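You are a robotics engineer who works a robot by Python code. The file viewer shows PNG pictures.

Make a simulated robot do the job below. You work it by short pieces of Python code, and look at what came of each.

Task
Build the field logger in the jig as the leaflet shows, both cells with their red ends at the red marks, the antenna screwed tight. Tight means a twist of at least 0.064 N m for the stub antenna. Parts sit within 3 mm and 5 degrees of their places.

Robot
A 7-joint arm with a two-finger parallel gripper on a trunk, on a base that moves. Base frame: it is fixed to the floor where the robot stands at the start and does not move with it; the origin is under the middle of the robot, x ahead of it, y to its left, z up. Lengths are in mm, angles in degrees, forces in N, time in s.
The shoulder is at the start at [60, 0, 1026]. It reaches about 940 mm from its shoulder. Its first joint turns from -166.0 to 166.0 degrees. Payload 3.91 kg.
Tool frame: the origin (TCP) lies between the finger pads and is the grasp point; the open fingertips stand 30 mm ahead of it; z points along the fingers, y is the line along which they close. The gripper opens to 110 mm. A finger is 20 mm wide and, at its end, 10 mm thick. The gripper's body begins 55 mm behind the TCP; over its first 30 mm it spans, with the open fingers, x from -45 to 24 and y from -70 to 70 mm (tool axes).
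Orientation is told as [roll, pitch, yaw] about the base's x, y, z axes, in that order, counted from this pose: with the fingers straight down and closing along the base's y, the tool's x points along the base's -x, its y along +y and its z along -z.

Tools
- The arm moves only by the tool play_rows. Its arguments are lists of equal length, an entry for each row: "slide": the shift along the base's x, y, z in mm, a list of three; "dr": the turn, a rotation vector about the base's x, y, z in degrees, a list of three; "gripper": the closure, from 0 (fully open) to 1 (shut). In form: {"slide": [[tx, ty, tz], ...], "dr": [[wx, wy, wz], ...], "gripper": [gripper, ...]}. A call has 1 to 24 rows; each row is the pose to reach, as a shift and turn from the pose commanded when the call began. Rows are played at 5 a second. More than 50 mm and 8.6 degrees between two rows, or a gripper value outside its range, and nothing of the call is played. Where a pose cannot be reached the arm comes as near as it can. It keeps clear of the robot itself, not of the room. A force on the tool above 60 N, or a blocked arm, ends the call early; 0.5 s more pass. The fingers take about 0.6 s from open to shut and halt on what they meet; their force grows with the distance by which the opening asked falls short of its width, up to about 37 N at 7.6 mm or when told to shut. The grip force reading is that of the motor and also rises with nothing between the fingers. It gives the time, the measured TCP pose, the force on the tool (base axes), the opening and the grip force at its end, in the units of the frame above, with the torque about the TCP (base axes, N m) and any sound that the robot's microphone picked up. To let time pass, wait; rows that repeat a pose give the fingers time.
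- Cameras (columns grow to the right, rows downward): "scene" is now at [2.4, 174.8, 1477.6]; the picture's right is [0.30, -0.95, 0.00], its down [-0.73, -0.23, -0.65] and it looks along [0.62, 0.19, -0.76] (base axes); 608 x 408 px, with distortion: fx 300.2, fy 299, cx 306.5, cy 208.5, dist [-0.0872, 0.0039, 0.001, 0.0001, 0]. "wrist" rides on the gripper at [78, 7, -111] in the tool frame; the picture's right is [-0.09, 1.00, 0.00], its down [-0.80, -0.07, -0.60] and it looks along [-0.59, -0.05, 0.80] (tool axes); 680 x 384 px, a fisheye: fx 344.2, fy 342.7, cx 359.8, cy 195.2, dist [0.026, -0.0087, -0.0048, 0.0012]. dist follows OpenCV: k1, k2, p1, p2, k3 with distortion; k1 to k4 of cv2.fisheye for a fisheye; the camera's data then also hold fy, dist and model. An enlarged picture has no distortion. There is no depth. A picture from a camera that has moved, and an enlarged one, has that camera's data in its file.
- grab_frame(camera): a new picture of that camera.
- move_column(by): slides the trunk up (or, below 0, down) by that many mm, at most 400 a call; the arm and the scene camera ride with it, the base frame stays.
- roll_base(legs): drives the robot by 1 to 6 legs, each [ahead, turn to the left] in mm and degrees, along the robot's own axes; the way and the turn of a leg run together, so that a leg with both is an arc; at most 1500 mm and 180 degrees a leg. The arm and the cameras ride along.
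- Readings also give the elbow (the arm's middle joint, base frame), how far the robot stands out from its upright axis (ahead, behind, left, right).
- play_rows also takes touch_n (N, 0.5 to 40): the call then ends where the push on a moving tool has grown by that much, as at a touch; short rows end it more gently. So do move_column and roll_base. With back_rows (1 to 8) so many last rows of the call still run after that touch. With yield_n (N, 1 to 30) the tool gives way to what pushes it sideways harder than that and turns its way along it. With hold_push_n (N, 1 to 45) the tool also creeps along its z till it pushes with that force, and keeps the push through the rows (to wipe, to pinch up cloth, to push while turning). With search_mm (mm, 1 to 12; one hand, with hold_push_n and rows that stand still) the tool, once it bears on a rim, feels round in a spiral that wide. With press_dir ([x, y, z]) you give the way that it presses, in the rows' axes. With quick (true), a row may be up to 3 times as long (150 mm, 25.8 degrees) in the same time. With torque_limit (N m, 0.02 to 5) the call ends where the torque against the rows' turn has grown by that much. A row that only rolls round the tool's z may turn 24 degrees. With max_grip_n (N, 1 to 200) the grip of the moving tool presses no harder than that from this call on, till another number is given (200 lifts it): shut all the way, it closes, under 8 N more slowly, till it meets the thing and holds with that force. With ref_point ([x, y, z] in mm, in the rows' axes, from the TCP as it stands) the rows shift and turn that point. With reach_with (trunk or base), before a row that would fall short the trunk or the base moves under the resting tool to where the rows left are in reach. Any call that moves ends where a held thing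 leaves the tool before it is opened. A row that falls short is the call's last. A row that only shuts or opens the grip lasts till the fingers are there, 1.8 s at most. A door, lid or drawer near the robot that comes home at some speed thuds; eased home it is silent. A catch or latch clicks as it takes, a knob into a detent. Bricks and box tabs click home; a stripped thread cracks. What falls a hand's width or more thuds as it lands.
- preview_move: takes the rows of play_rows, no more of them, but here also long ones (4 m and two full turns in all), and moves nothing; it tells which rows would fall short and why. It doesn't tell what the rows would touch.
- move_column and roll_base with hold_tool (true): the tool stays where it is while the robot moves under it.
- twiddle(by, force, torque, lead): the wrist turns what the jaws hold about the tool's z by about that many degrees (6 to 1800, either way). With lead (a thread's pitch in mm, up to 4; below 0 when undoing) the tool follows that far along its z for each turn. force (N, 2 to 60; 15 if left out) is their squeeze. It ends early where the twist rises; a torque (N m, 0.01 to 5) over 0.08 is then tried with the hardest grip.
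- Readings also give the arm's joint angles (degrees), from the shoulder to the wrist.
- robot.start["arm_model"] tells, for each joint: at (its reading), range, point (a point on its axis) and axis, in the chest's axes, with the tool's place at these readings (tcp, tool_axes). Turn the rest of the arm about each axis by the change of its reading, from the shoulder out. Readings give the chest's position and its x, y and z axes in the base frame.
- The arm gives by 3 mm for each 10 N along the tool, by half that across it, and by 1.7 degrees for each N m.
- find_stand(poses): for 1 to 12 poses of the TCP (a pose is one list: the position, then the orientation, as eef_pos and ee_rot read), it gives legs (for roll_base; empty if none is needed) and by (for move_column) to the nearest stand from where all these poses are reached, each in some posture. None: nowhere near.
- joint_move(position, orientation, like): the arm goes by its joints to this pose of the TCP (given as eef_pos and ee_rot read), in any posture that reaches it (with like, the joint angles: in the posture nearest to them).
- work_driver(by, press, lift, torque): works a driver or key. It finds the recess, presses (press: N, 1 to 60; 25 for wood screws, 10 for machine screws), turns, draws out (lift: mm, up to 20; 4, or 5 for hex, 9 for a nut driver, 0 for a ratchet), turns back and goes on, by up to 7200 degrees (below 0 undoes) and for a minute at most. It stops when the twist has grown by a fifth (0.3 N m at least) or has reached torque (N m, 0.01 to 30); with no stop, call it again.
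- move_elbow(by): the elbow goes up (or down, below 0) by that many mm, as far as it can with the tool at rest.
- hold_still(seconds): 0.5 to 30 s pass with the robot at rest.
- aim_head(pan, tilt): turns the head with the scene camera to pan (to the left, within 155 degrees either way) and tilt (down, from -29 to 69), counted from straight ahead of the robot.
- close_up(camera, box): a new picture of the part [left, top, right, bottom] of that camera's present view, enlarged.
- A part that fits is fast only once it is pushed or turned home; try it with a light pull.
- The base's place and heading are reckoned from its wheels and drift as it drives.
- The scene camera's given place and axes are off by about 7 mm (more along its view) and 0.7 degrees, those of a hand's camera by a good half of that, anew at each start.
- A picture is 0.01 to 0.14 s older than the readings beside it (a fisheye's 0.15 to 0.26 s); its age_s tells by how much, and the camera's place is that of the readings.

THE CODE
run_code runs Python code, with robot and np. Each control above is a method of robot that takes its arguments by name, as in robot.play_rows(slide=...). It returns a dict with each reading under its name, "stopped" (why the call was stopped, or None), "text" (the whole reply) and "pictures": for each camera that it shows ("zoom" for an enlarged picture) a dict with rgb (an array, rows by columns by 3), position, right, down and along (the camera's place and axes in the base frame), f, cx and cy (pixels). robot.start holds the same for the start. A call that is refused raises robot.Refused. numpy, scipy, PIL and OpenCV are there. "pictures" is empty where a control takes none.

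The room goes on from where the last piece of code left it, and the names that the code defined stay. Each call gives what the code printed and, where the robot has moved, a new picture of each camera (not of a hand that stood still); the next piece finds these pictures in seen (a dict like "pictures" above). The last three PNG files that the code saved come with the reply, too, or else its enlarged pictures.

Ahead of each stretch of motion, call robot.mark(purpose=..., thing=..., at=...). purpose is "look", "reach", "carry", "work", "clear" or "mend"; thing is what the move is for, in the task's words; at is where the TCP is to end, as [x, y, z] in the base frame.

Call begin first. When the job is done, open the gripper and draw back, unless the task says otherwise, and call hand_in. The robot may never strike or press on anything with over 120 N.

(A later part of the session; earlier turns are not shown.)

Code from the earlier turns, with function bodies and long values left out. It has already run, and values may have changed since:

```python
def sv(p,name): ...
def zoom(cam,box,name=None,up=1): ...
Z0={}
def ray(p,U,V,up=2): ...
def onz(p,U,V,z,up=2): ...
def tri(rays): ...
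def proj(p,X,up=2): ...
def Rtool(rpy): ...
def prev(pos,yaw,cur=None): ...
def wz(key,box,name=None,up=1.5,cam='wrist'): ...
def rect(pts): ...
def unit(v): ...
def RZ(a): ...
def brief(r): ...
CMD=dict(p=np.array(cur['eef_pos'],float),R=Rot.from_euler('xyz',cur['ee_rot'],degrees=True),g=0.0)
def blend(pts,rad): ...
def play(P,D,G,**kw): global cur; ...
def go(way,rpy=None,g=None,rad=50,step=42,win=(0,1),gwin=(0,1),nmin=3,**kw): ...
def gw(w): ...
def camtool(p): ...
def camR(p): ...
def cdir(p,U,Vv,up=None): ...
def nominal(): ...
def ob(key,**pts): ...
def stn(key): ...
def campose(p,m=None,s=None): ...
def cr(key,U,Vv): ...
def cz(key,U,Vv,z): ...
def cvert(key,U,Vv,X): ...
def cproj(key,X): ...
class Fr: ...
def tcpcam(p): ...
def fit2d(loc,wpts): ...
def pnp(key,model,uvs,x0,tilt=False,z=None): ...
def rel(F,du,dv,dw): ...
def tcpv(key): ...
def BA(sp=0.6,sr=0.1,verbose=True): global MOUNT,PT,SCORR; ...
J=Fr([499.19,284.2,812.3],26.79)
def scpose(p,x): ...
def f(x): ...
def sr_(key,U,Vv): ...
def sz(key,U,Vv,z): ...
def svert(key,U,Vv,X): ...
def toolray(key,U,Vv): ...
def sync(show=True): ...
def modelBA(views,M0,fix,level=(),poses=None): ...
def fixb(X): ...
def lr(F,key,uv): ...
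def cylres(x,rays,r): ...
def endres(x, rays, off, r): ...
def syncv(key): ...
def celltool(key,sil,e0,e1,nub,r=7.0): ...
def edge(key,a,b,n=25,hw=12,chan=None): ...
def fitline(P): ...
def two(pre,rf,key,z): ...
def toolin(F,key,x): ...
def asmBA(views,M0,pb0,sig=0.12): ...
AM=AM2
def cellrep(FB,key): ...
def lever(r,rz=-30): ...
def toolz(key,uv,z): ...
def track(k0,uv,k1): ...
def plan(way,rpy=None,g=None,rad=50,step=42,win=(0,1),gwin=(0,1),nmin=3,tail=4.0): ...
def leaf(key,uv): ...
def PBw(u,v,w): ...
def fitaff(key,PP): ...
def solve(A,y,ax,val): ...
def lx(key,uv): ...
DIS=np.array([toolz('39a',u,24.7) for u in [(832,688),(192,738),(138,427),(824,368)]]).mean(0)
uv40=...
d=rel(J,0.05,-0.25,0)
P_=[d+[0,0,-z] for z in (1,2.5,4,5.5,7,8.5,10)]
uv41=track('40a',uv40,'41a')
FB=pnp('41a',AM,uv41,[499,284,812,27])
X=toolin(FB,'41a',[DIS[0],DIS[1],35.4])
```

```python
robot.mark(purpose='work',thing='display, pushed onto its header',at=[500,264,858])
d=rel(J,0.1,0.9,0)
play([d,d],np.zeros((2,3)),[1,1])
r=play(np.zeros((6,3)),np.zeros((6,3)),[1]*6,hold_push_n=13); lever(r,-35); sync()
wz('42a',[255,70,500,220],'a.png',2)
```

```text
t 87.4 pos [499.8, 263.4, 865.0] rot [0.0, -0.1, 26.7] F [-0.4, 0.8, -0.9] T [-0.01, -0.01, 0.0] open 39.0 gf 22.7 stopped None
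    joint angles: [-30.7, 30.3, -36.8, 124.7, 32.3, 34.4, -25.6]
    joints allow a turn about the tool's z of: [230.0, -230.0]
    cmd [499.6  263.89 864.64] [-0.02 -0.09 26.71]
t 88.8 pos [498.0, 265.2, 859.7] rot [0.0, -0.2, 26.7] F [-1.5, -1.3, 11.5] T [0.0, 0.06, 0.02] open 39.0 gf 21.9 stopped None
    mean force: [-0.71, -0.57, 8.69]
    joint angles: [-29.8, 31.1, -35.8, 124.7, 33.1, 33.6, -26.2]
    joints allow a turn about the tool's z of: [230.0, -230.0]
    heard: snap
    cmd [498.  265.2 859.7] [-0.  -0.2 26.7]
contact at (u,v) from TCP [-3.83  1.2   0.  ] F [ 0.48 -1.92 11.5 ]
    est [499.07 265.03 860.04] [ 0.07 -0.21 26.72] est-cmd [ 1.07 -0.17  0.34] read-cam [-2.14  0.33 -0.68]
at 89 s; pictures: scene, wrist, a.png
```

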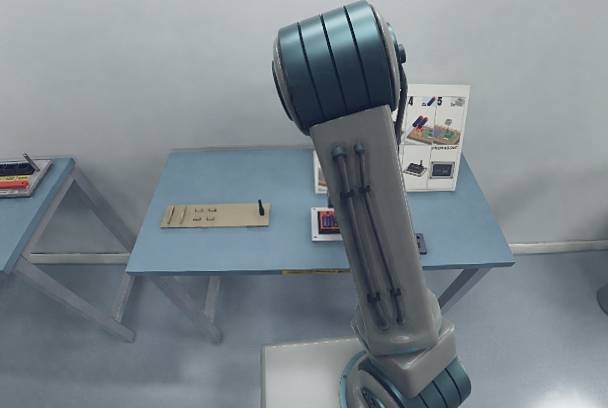

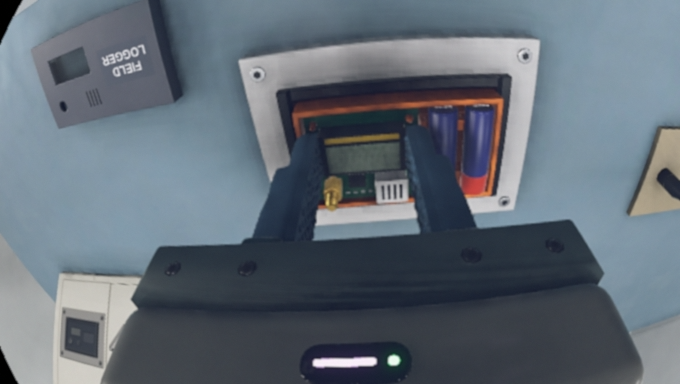

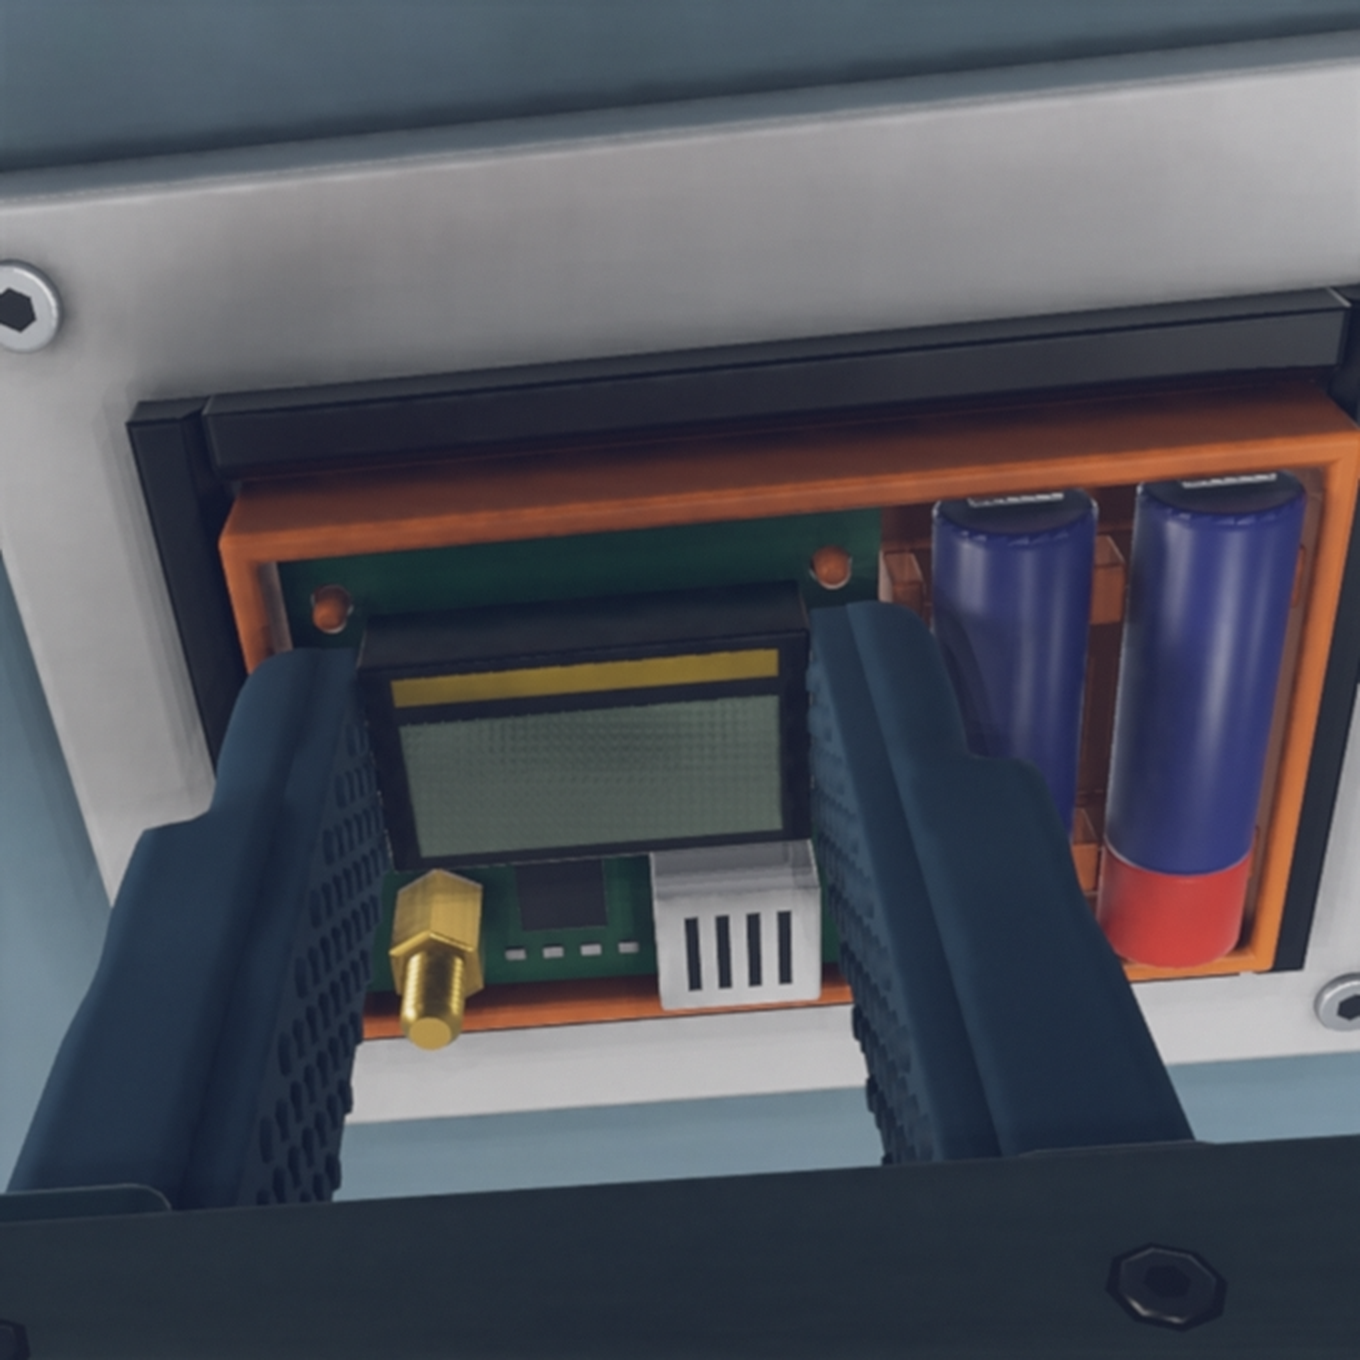

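```python
uv42=dict(bNR=(218,544),bFL=(1273,970),pegL=(831,569),pegR=(331,613),cNR=(1017,499),cNL=(1230,480),PsmaT=(431,1033),PhexN=(433,930))
FB=pnp('42a',AM,uv42,[499,284,812,27]); print(toolin(FB,'42a',[DIS[0],DIS[1],35.4]))
wz('42l',[25,0,190,135],'a.png',2)
wz('42b',[310,105,420,215],'b.png',1.5)
```

```text
pnp 42a [499.34 285.24 813.71  26.78] res [0.47 0.26 0.07 0.26 0.06 0.01 0.36 0.23]
[18.45 -7.66 11.27]
at 89 s; pictures: a.png, b.png
```

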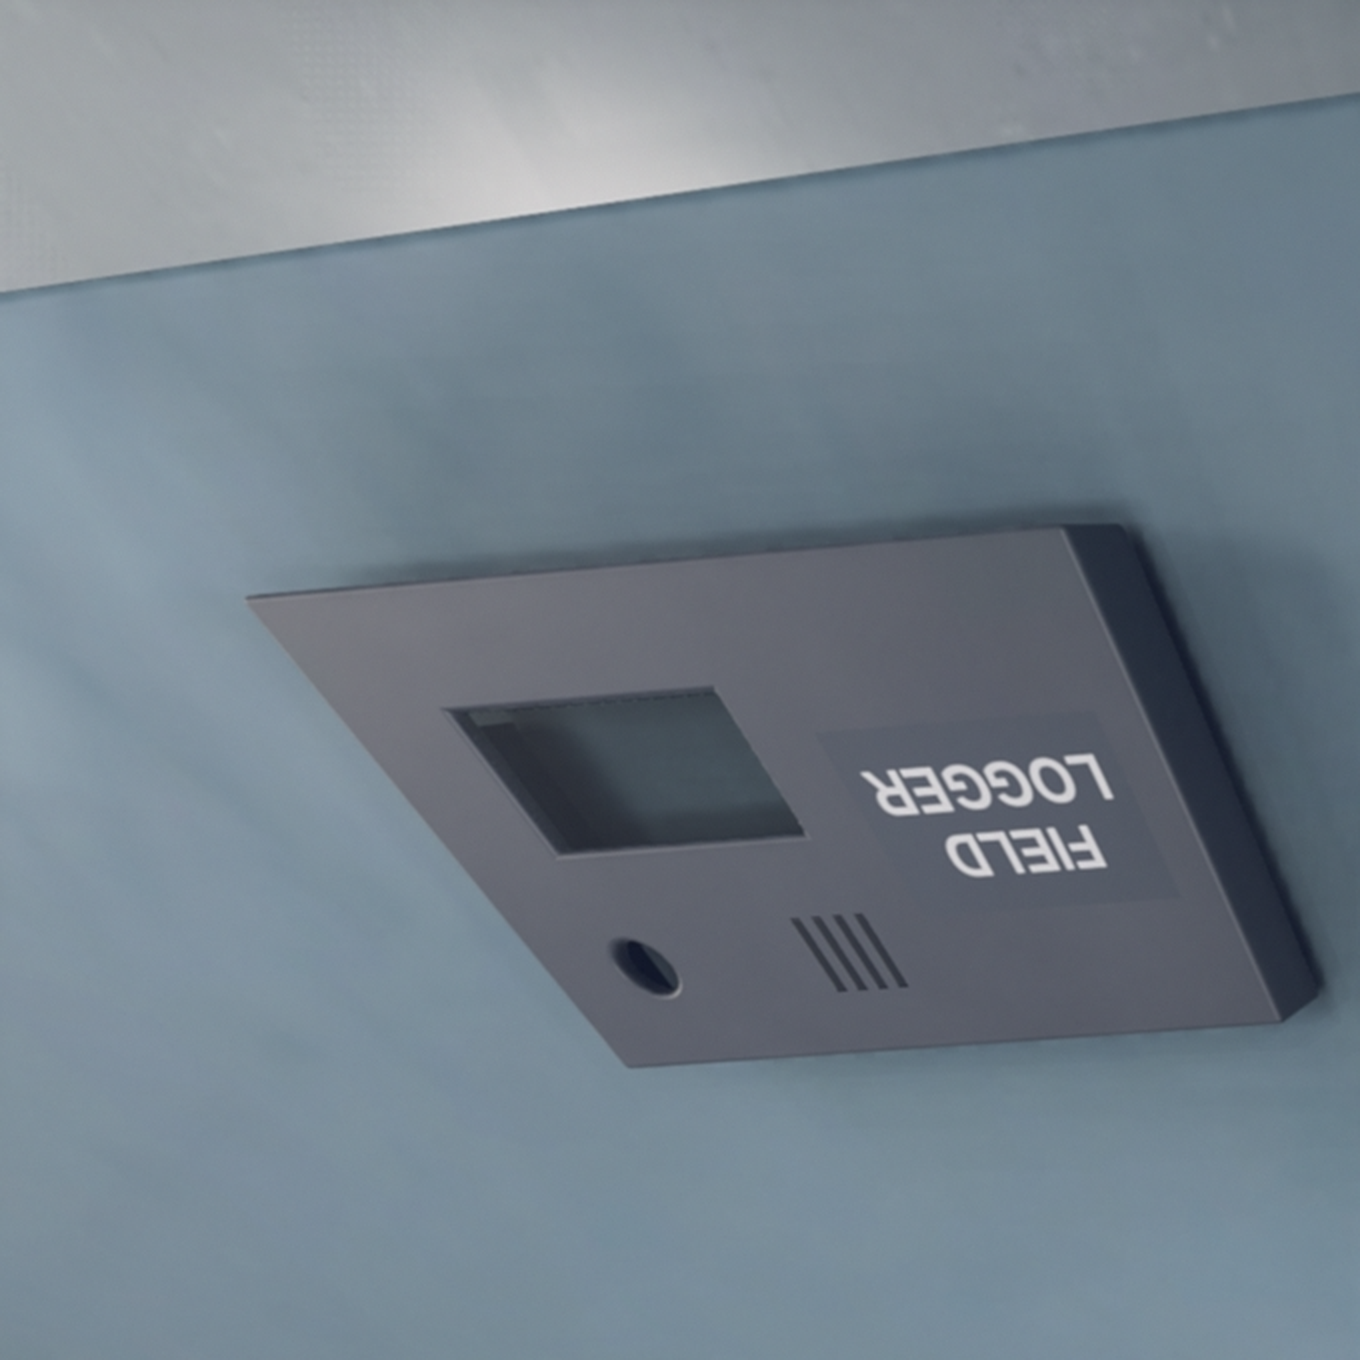

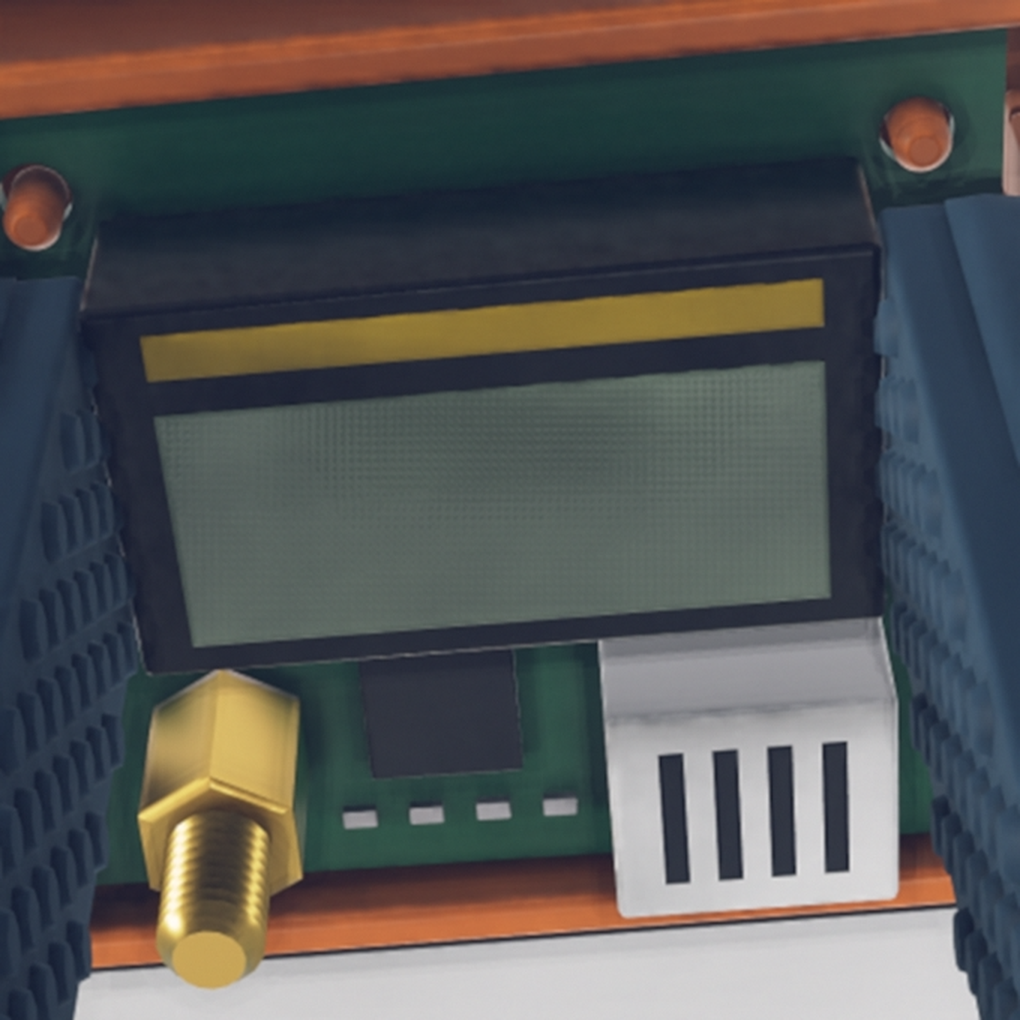

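```python
LM=dict(FL=(-49.75,28.75,0),FR=(49.75,28.75,0),NR=(49.75,-28.75,0),NL=(-49.75,-28.75,0))
F=pnp('42l',LM,dict(FL=(1282,1022),FR=(628,1069),NR=(245,597),NL=(1061,527)),[507,103,814,25])
print(cvert('42l',1322,986,F.w(*LM['FL'])),cvert('42l',1124,524,F.w(*LM['NL'])))
for z in (812,813,814): rect([cz('42l',*a,z) for a in [(1282,1022),(628,1069),(245,597),(1061,527)]])
lp=[onz(Z0['lid'],*a,822) for a in [(141,240),(926,149),(1095,539),(272,637)]]; rect(lp)
o,d=ray(Z0['lid'],257,689); X=lp[3]; t=((X[:2]-o[:2])@d[:2])/(d[:2]@d[:2]); print('wall',822-(o+t*d)[2])
```

```text
pnp 42l [511.65 106.17 815.34  25.3 ] res [0.03 0.22 0.28 0.15]
[515.95 162.89 801.44] [464.19 138.78 803.48]
centre [513.45 103.5  812.  ] L 101.42 W 58.90 yaw(long) 25.32 yaw(short) 25.15 sides [101.79  59.12 101.06  58.68]
centre [512.91 104.3  813.  ] L 100.80 W 58.54 yaw(long) 25.32 yaw(short) 25.15 sides [101.17  58.76 100.43  58.32]
centre [512.38 105.11 814.  ] L 100.18 W 58.17 yaw(long) 25.32 yaw(short) 25.15 sides [100.54  58.39  99.81  57.96]
centre [498.55  94.65 822.  ] L 99.86 W 57.40 yaw(long) 25.29 yaw(short) 24.97 sides [99.77 57.54 99.96 57.25]
wall 11.21009462277027
at 89 s; pictures: none, as the robot has not moved
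```

```python
robot.mark(purpose='clear',thing='display',at=[499,265,861])
play([[0,0,4.2],[0,0,4.2]],np.zeros((2,3)),[1,gw(43.5)]); sync()
T=np.array([511.8,106.0,858.])
robot.mark(purpose='reach',thing='lid',at=[512,106,838])
c=CMD['p']
go([[c[0],c[1],900],[T[0],T[1],900],T],[0,0,25.3],0,rad=22,step=32,win=(.2,.85),gwin=(.15,.6)); sync()
wz('43a',[245,45,485,205],'a.png',2)
wz('43s',[312,204,368,242],'b.png',2,'scene')
```

```text
t 90.0 pos [498.1, 265.2, 859.5] rot [-0.1, -0.2, 27.0] F [-1.2, 0.1, 0.2] T [-0.02, -0.02, 0.01] open 43.2 gf 0.1 stopped None
    joint angles: [-29.9, 31.0, -35.8, 124.7, 32.9, 33.5, -26.1]
    joints allow a turn about the tool's z of: [230.0, -230.0]
    cmd [499.07 265.03 864.24] [ 0.07 -0.21 26.72]
    est [499.2  265.05 859.86] [-0.06 -0.18 26.96] est-cmd [ 0.12  0.01 -4.38] read-cam [-2.19  0.31 -0.72]
t 92.6 pos [511.8, 106.1, 857.0] rot [-0.2, 0.2, 25.4] F [-0.3, 0.1, -0.1] T [0.0, -0.02, 0.0] open 110.4 gf 0.1 stopped None
    joint angles: [-8.9, 27.5, -36.7, 132.0, 33.5, 29.5, -49.2]
    joints allow a turn about the tool's z of: [260.0, -220.0]
    cmd [511.8 106.  858. ] [ 0.   0.  25.3]
    est [512.51 105.93 856.99] [-0.18  0.18 25.42] est-cmd [ 0.71 -0.07 -1.01] read-cam [-1.41  0.35  0.02]
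at 93 s; pictures: scene, wrist, a.png, b.png
```

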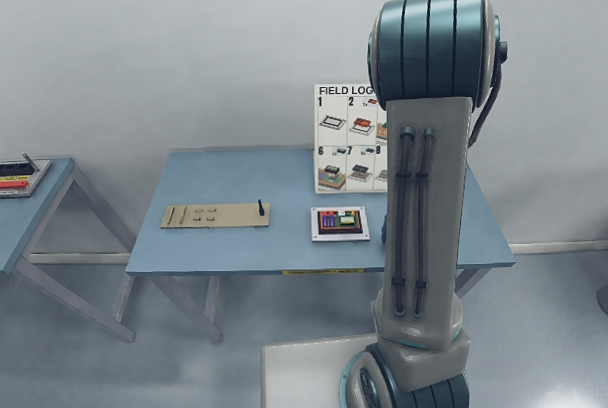

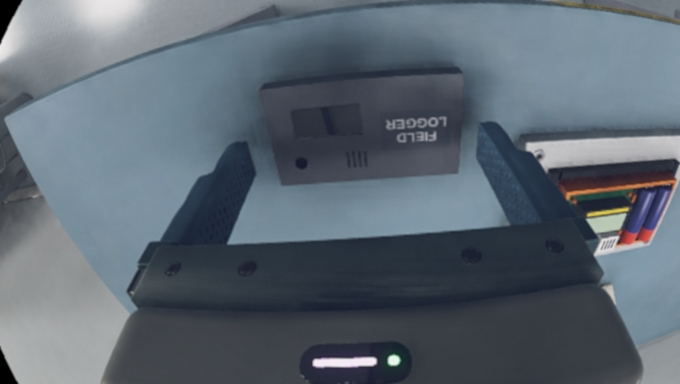

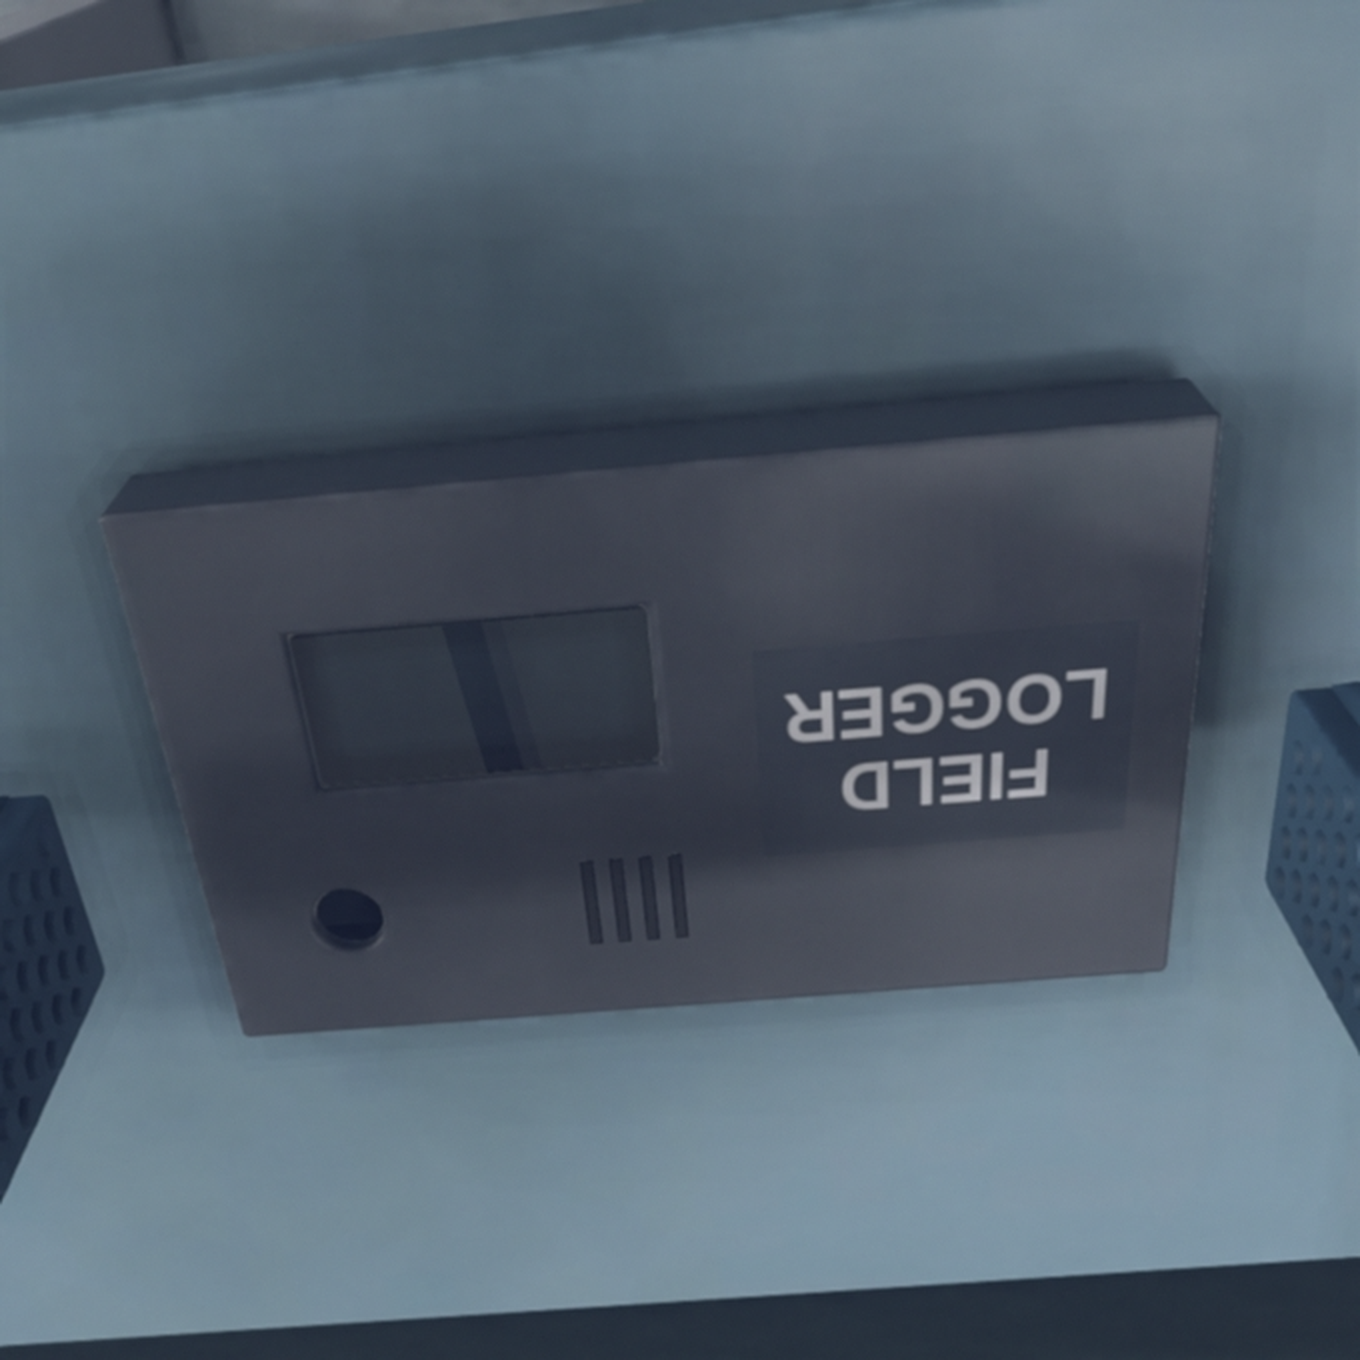

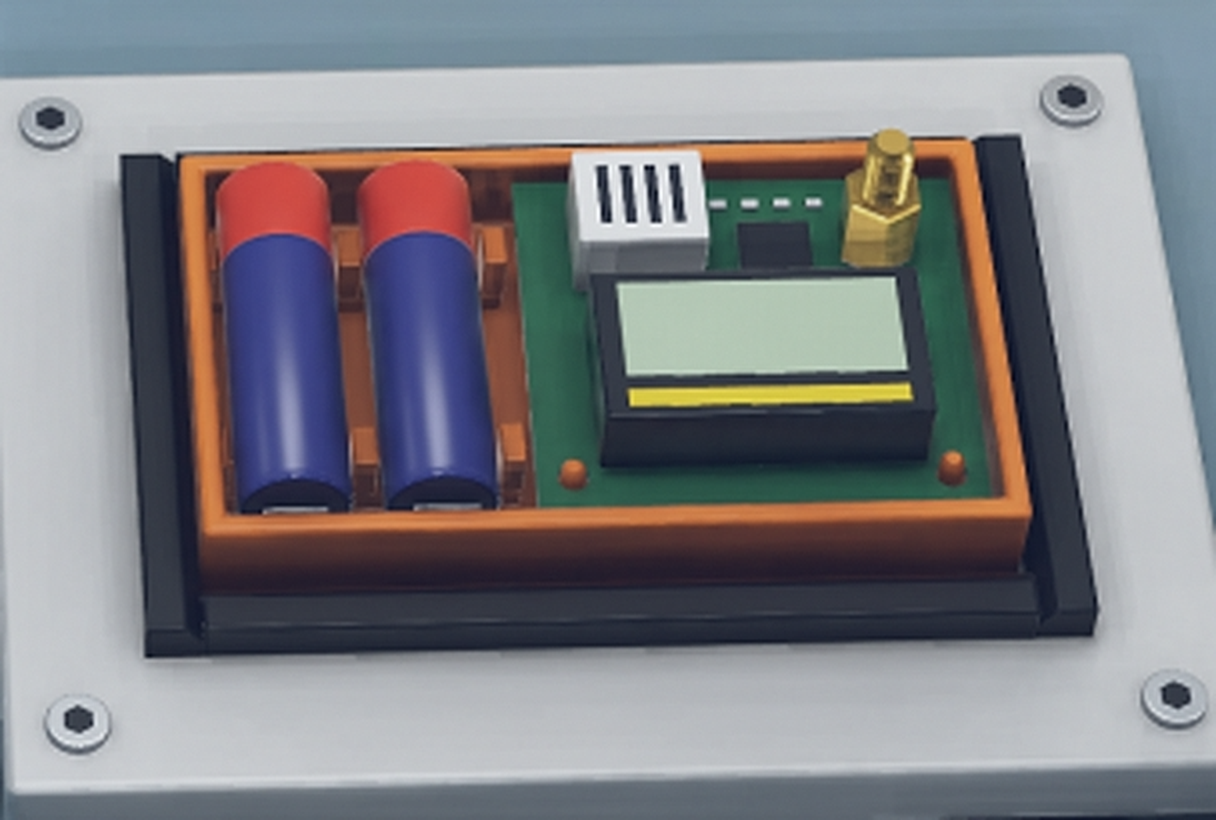

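```python
rim=[sz('43s',*u,826.8) for u in [(180,157),(972,140),(1032,514),(205,535)]]; c=rect(rim); FBs=Fr([c[0],c[1],812.3],26.85)
def sv_(key,uv,v):
    o,d=sr_(key,*uv); o=FBs.loc(o); d=FBs.M.T@d; return o+d*(v-o[1])/d[1]
print('display top',np.mean([sv_('43s',u,v) for u,v in [((616,284),1.45),((894,277),1.45),((629,407),-17.15),((913,401),-17.15)]],0),'bottom',sv_('43s',(603,468),-18.6),sv_('43s',(928,459),-18.6))
print('sensor top',np.mean([sv_('43s',u,v) for u,v in [((602,164),19.8),((678,163),19.8),((606,222),10.8),((681,221),10.8)]],0),'label',sv_('43s',(713,204),20))
print('cells',sv_('43s',(296,479),-24.4),sv_('43s',(441,476),-24.4))
uv43=dict(FL=(1166,969),FR=(246,1037),NR=(100,517),NL=(1221,415))
FLd=pnp('43a',LM,uv43,[511,106,815,25])
print(FLd.loc(cvert('43a',133,475,FLd.w(*LM['NR']))),FLd.loc(cvert('43a',1188,378,FLd.w(*LM['NL']))),'hole',FLd.loc(cz('43a',348,919,FLd.c[2])),np.linalg.norm(cz('43a',311,921,FLd.c[2])-cz('43a',386,917,FLd.c[2])))
syncv('43a')
T=FLd.w(0,0,23.0)
go([T+[0,0,12],T],[0,0,FLd.yaw],0,rad=5,step=8,win=(0,.5),touch_n=4); sync()
```

```text
centre [499.05 284.91 826.8 ] L 99.76 W 57.40 yaw(long) 26.92 yaw(short) 26.86 sides [99.83 57.19 99.7  57.61]
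display top [18.82 -7.85 22.52] bottom [ -0.77 -18.6   11.97] [ 38.79 -18.6   12.32]
sensor top [ 6.29 15.3  22.63] label [16.42 20.   13.76]
cells [-38.82 -24.4   19.42] [-21.38 -24.4   19.36]
pnp 43a [511.38 106.13 814.32  25.34] res [0.04 0.03 0.05 0.06]
[ 49.72 -28.72 -12.01] [-49.71 -28.72 -11.64] hole [35.67 14.87  0.  ] 7.902754109925404
    tcpv [513.21 105.75 856.98] [-0.16  0.17 25.43]
t 94.1 pos [510.8, 107.0, 837.1] rot [0.3, 0.1, 25.4] F [0.5, 0.2, -0.2] T [0.02, 0.01, -0.02] open 110.4 gf 0.0 stopped None
    joint angles: [-5.2, 29.7, -32.8, 132.6, 37.0, 26.7, -52.7]
    joints allow a turn about the tool's z of: [260.0, -220.0]
    cmd [511.38 106.13 837.32] [ 0.    0.   25.34]
    est [510.95 106.06 837.13] [ 0.29  0.12 25.4 ] est-cmd [-0.44 -0.07 -0.19] read-cam [-0.3   1.88 -0.07]
at 94 s; pictures: scene, wrist
```

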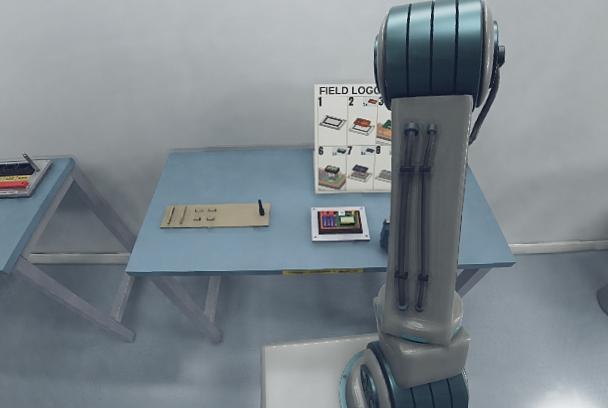

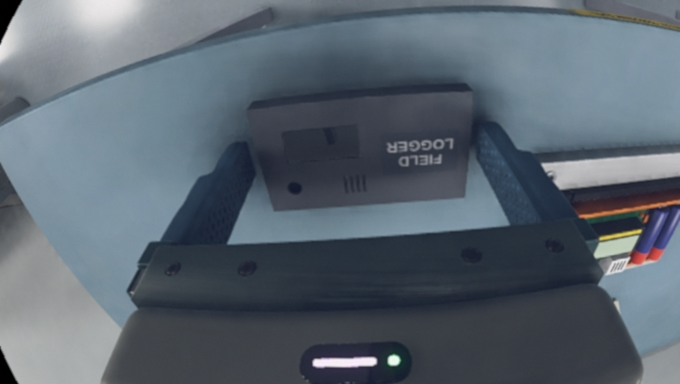

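```python
r=play(np.zeros((2,3)),np.zeros((2,3)),[1,1],max_grip_n=28); sync()
assert 97<r['opening']<101
BJ=Fr([499.3,284.8,812.4],26.8)
T=BJ.w(0,0,0); T[2]=873.5
robot.mark(purpose='carry',thing='lid',at=[T[0],T[1],861.5])
c=CMD['p']
go([[c[0],c[1],908],[T[0],T[1],908],T],[0,0,26.8],rad=24,step=32,win=(.2,.85)); sync()
wz('44a',[205,10,520,225],'a.png',2)
```

```text
t 95.3 pos [510.8, 107.1, 836.9] rot [0.3, 0.1, 25.4] F [0.4, 0.1, 0.0] T [0.04, 0.01, 0.0] open 99.0 gf 25.5 stopped None
    mean force: [-0.03, 0.05, 0.27]
    joint angles: [-5.2, 29.7, -32.7, 132.6, 37.1, 26.7, -52.7]
    joints allow a turn about the tool's z of: [260.0, -220.0]
    cmd [510.95 106.06 837.13] [ 0.29  0.12 25.4 ]
    est [510.94 106.21 836.88] [ 0.29  0.13 25.41] est-cmd [-0.    0.15 -0.25] read-cam [-0.29  1.78  0.04]
t 98.0 pos [498.9, 284.8, 874.0] rot [-0.2, -0.5, 26.8] F [-0.1, 0.2, -0.4] T [0.01, 0.01, -0.03] open 99.0 gf 25.9 stopped None
    joint angles: [-33.1, 30.3, -36.9, 122.6, 30.6, 35.9, -21.4]
    joints allow a turn about the tool's z of: [230.0, -240.0]
    cmd [499.3 284.8 873.5] [ 0.   0.  26.8]
    est [500.05 284.68 873.19] [-0.25 -0.42 26.79] est-cmd [ 0.75 -0.12 -0.31] read-cam [-2.3   0.24  1.62]
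at 98 s; pictures: scene, wrist, a.png
```

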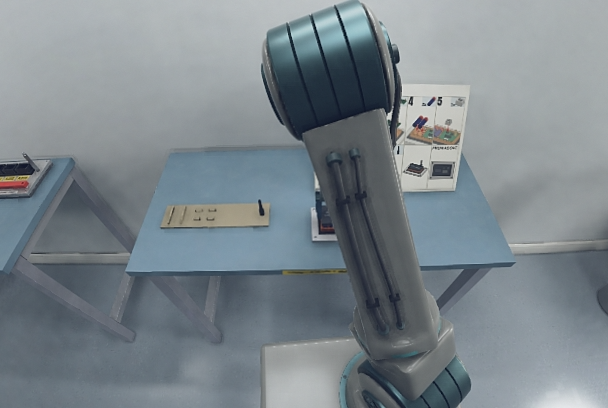

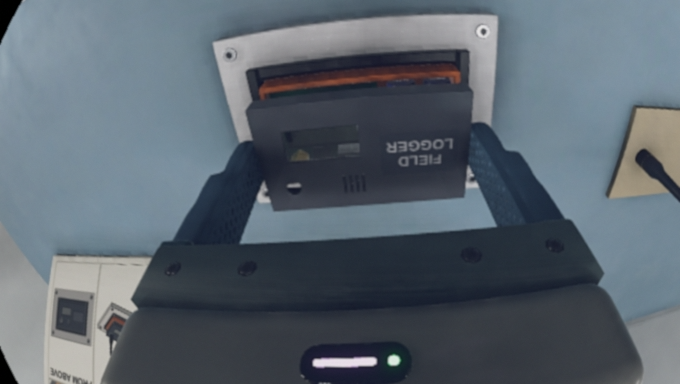

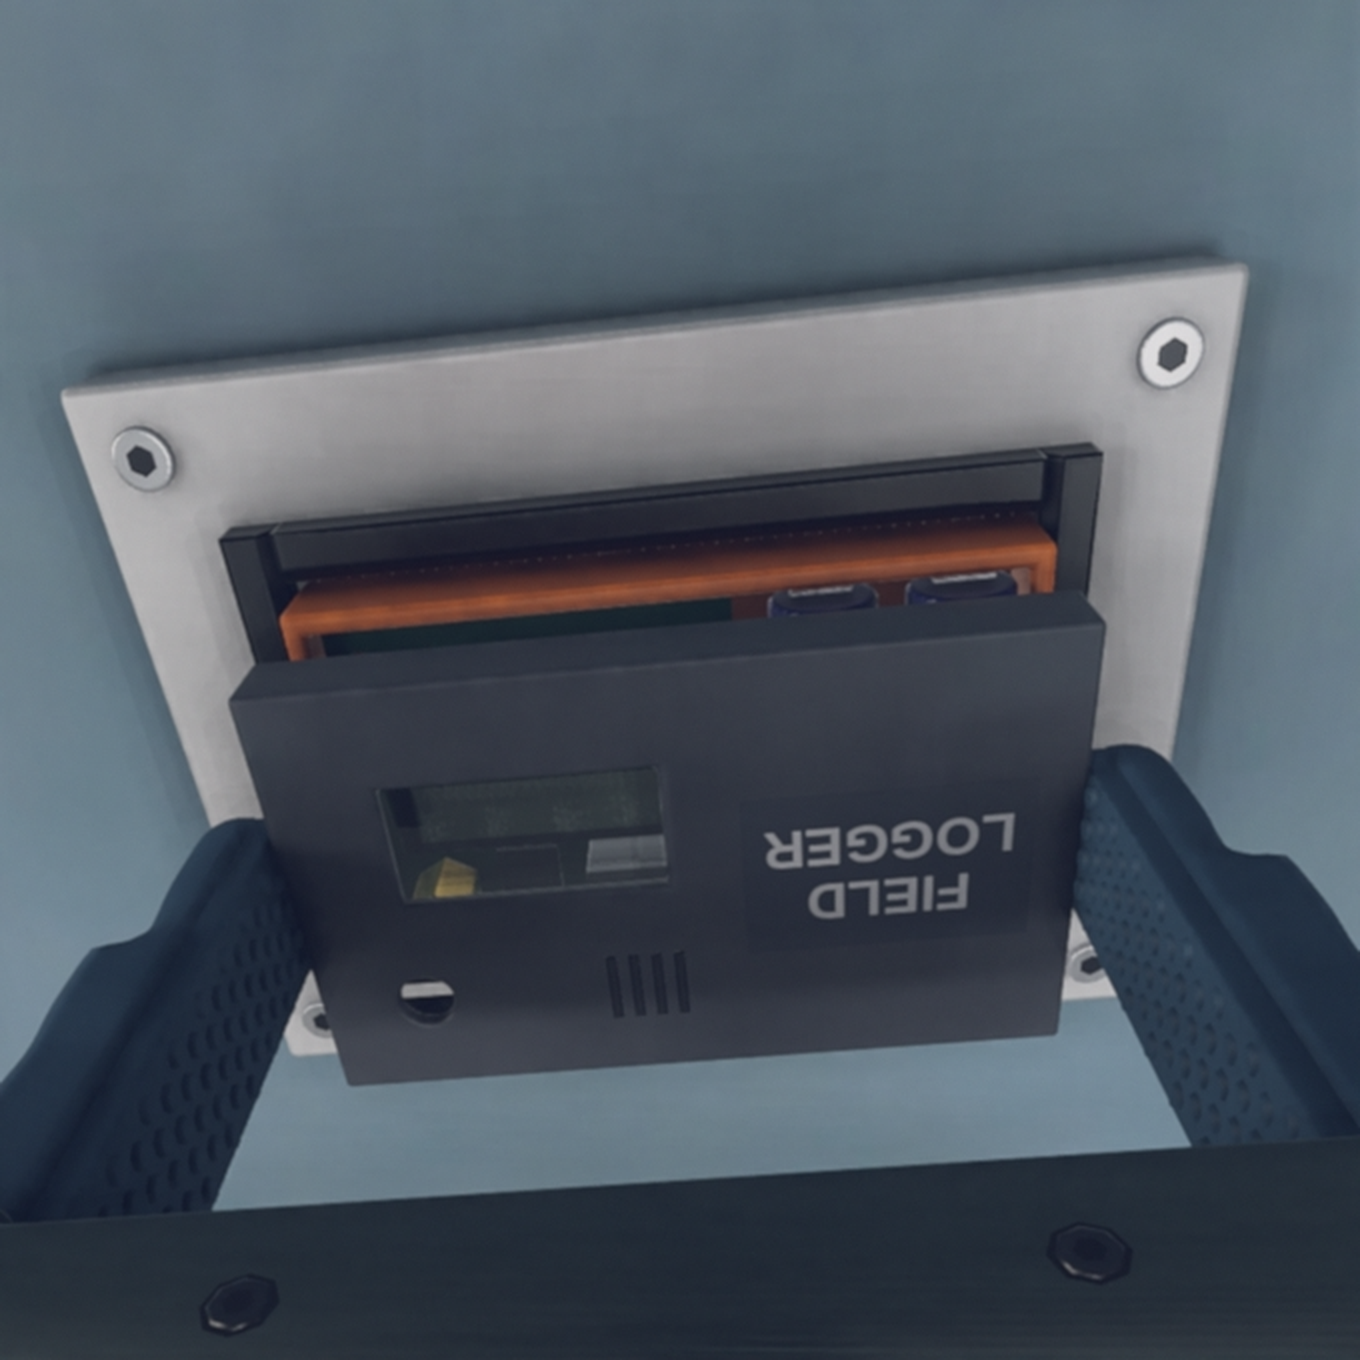

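```python
JM=dict(sFL=(-65.95,45.9,1.5),sFR=(65.95,45.9,1.5),sNR=(65.95,-45.9,1.5),sNL=(-65.95,-45.9,1.5),fFL=(-57.35,36.3,6),fFR=(57.35,36.3,6),fNR=(57.35,-36.3,6),fNL=(-57.35,-36.3,6))
uj44=dict(sNR=(141,461),sNL=(1173,354.5),sFL=(1089,964),sFR=(324,1022),fNR=(220,541),fNL=(1102,452))
def lidrep(key,uj,ub,ul):
    FJ=pnp(key,JM,uj,[499,284,812,27])
    nr,nl=[FJ.loc(cz(key,*u,FJ.c[2]+14.6)) for u in ub]; yb=np.degrees(np.arctan2((nr-nl)[1],(nr-nl)[0])); cb=(nr+nl)/2+28.7*np.array([-np.sin(np.radians(yb)),np.cos(np.radians(yb)),0])
    print('base in jig',cb,yb,np.linalg.norm(nr-nl))
    for t in (False,True):
        F=pnp(key,LM,ul,[499,284,850,27],t); print('lid in jig',FJ.loc(F.w(0,0,-12)),F.yaw-FJ.yaw,'corner z',[round(FJ.loc(F.w(*LM[n]))[2],1) for n in LM])
    return FJ
ul44=dict(FL=(1057,1033),FR=(349,1086),NR=(230,702),NL=(1105,624))
FJ=lidrep('44a',uj44,[(279,620),(1057,542)],ul44)
```

```text
pnp 44a [500.4  283.53 810.92  26.87] res [0.07 0.17 0.29 0.24 0.22 0.16]
base in jig [-0.71  0.46 14.6 ] 0.32332303973863086 99.69214076984284
pnp 44a [502.1  284.73 849.54  26.86] res [0.23 0.36 0.25 0.06]
lid in jig [-0.3   2.06 26.62] -0.007570386732588474 corner z [np.float64(38.6), np.float64(38.6), np.float64(38.6), np.float64(38.6)]
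pnp 44a [502.05 284.95 849.4   26.54  -0.57  -0.64] res [0.17 0.13 0.05 0.13]
lid in jig [-0.35  2.18 26.48] -0.3251520537184973 corner z [np.float64(38.0), np.float64(39.3), np.float64(39.0), np.float64(37.6)]
at 98 s; pictures: none, as the robot has not moved
```

```python
d=rel(J,0.05,-1.4,0); w=np.array([0.52,0.55,0.35])
P_=[d*0.7+[0,0,-.7]]+[d+[0,0,-z] for z in (2,4,6,8,10,12,14)]
r=play(P_,[w*0.7]+[w]*7,[1]*8,touch_n=3); sync()
wz('45a',[205,10,520,225],'a.png',2)
```

```text
t 100.4 pos [498.1, 285.6, 861.4] rot [0.1, 0.1, 26.8] F [-0.5, 0.3, 0.6] T [-0.04, -0.05, 0.0] open 99.0 gf 25.3 stopped stopped in row 8: the force on the tool changed by as much as was asked; the commanded pose now lies on the row's line, as far along as the tool got
    joint angles: [-31.4, 31.6, -35.1, 122.7, 32.1, 35.0, -22.8]
    joints allow a turn about the tool's z of: [230.0, -240.0]
    stopped in row 8: the force on the tool changed by as much as was asked; the commanded pose now lies on the row's line, as far along as the tool got
    cmd [498.1 285.6 861.4] [ 0.1  0.1 26.8]
    est [498.79 285.06 861.  ] [ 0.18  0.15 26.81] est-cmd [ 0.69 -0.54 -0.4 ] read-cam [-1.38  1.07  0.8 ]
at 100 s; pictures: scene, wrist, a.png
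```

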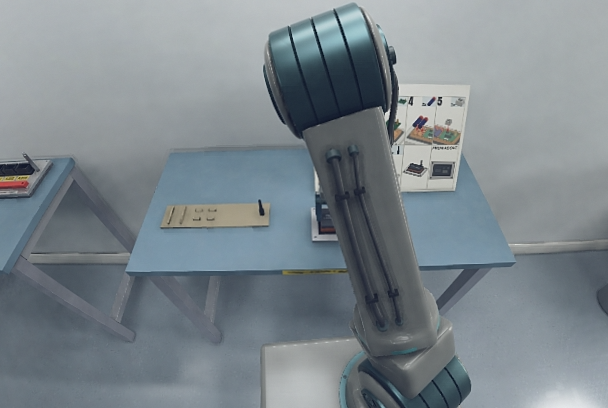

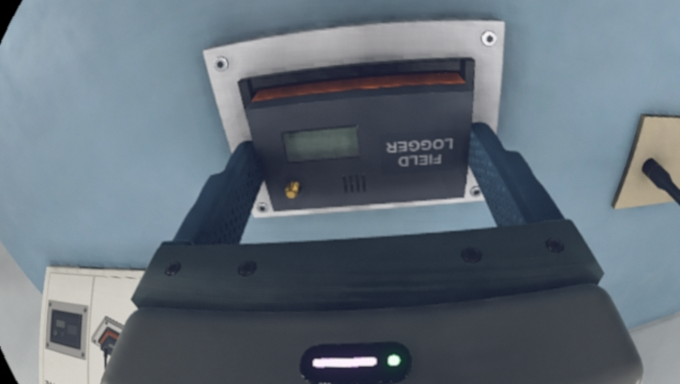

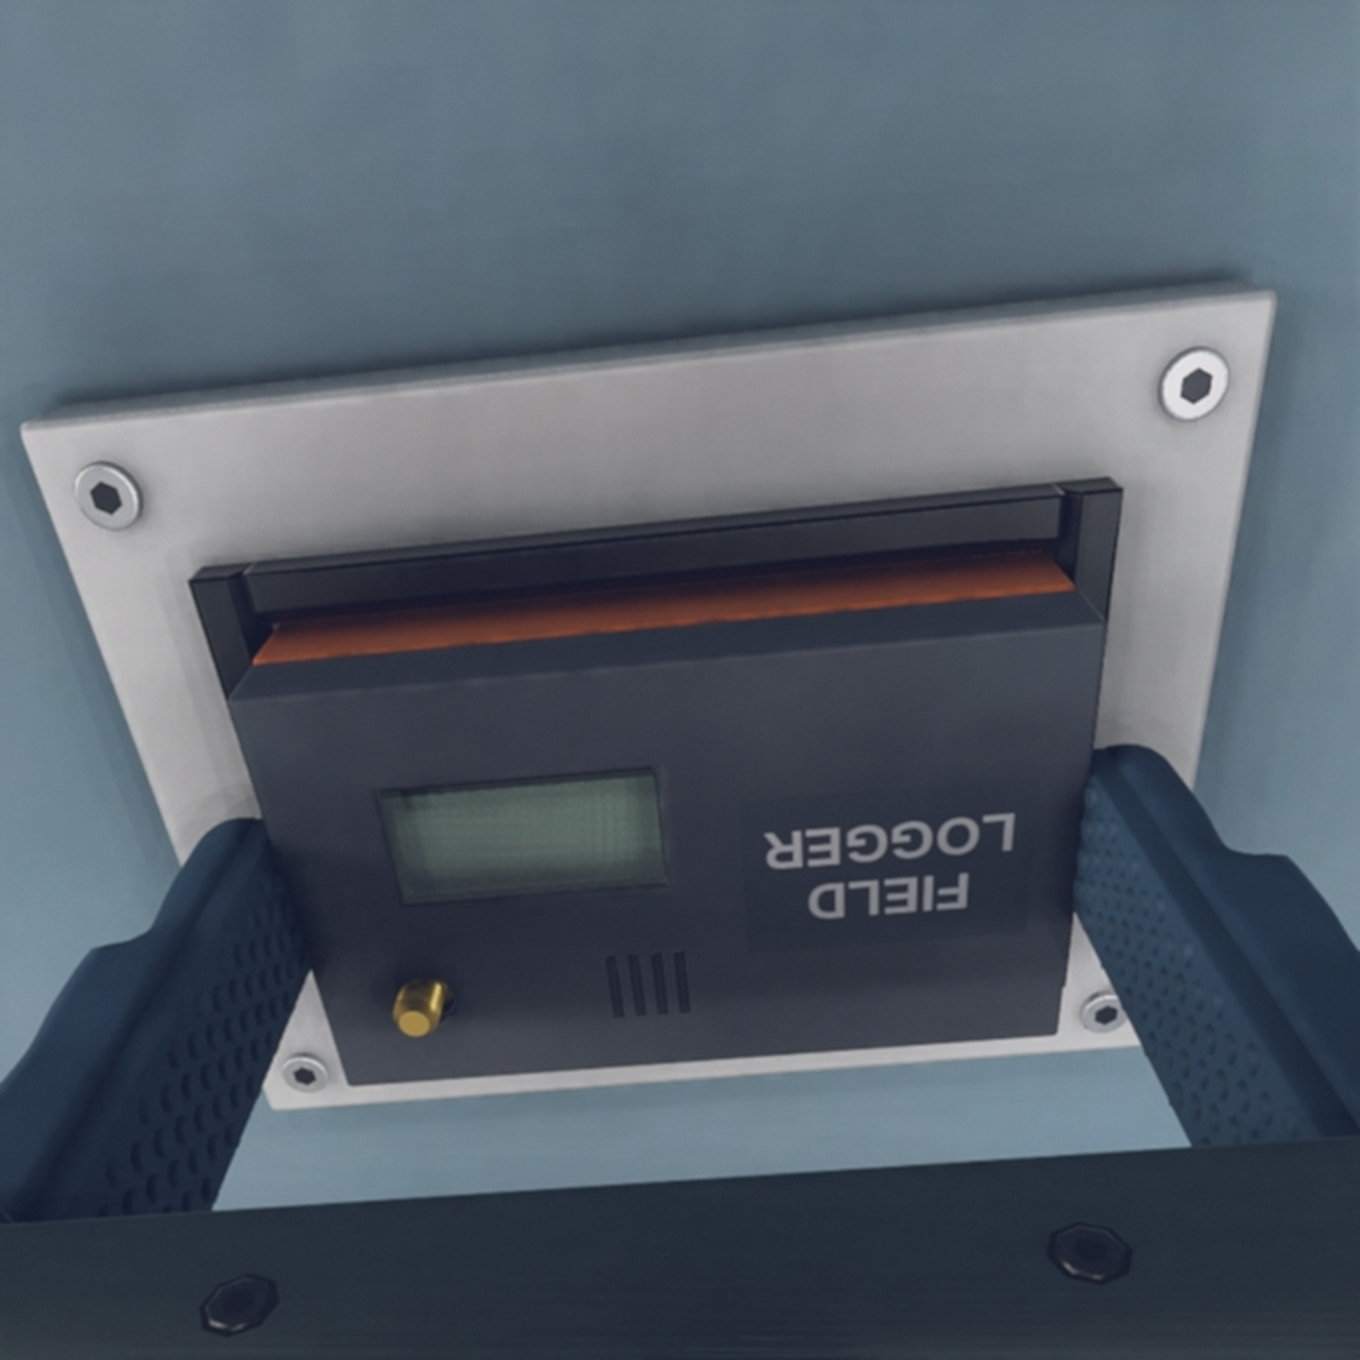

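```python
uj45=dict(sNR=(106,497),sNL=(1197,386),sFL=(1106,1014),sFR=(304,1076),fNR=(190,581),fNL=(1123,489))
FJ=lidrep('45a',uj45,[(253,665),(1074,588)],ul44)
robot.mark(purpose='work',thing='lid, pushed home',at=[498.5,285,860])
r=play(np.zeros((6,3)),np.zeros((6,3)),[1]*6,hold_push_n=20); lever(r,-35); sync()
wz('46a',[205,10,520,225],'a.png',2)
```

```text
pnp 45a [499.49 283.89 811.52  26.81] res [0.08 0.06 0.08 0.14 0.18 0.06]
base in jig [-0.39  0.76 14.6 ] -0.017842072878610674 99.3747833296926
pnp 45a [500.07 284.97 837.57  26.67] res [0.21 0.15 0.07 0.14]
lid in jig [-0.7   1.   14.05] -0.1430262572344887 corner z [np.float64(26.0), np.float64(26.0), np.float64(26.0), np.float64(26.0)]
pnp 45a [500.03 285.03 837.61  26.58  -0.3    0.09] res [0.17 0.13 0.05 0.13]
lid in jig [-0.72  0.95 14.09] -0.23377266986922862 corner z [np.float64(25.8), np.float64(26.2), np.float64(26.4), np.float64(26.0)]
t 101.7 pos [498.1, 285.3, 861.3] rot [0.3, 0.0, 26.7] F [-2.9, -0.5, 20.1] T [-0.3, -0.05, -0.06] open 99.0 gf 25.8 stopped None
    mean force: [-1.6, 0.13, 17.72]
    joint angles: [-31.2, 31.7, -34.9, 122.6, 32.2, 35.0, -22.9]
    joints allow a turn about the tool's z of: [230.0, -240.0]
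    heard: snap
    cmd [498.1 285.3 861.3] [ 0.3  0.  26.7]
contact at (u,v) from TCP [15.94  0.39  0.  ] F [-0.86 -2.81 20.1 ]
    est [498.82 284.75 860.9 ] [ 0.32  0.06 26.74] est-cmd [ 0.72 -0.55 -0.4 ] read-cam [-1.45  1.1   0.81]
at 102 s; pictures: scene, wrist, a.png
```

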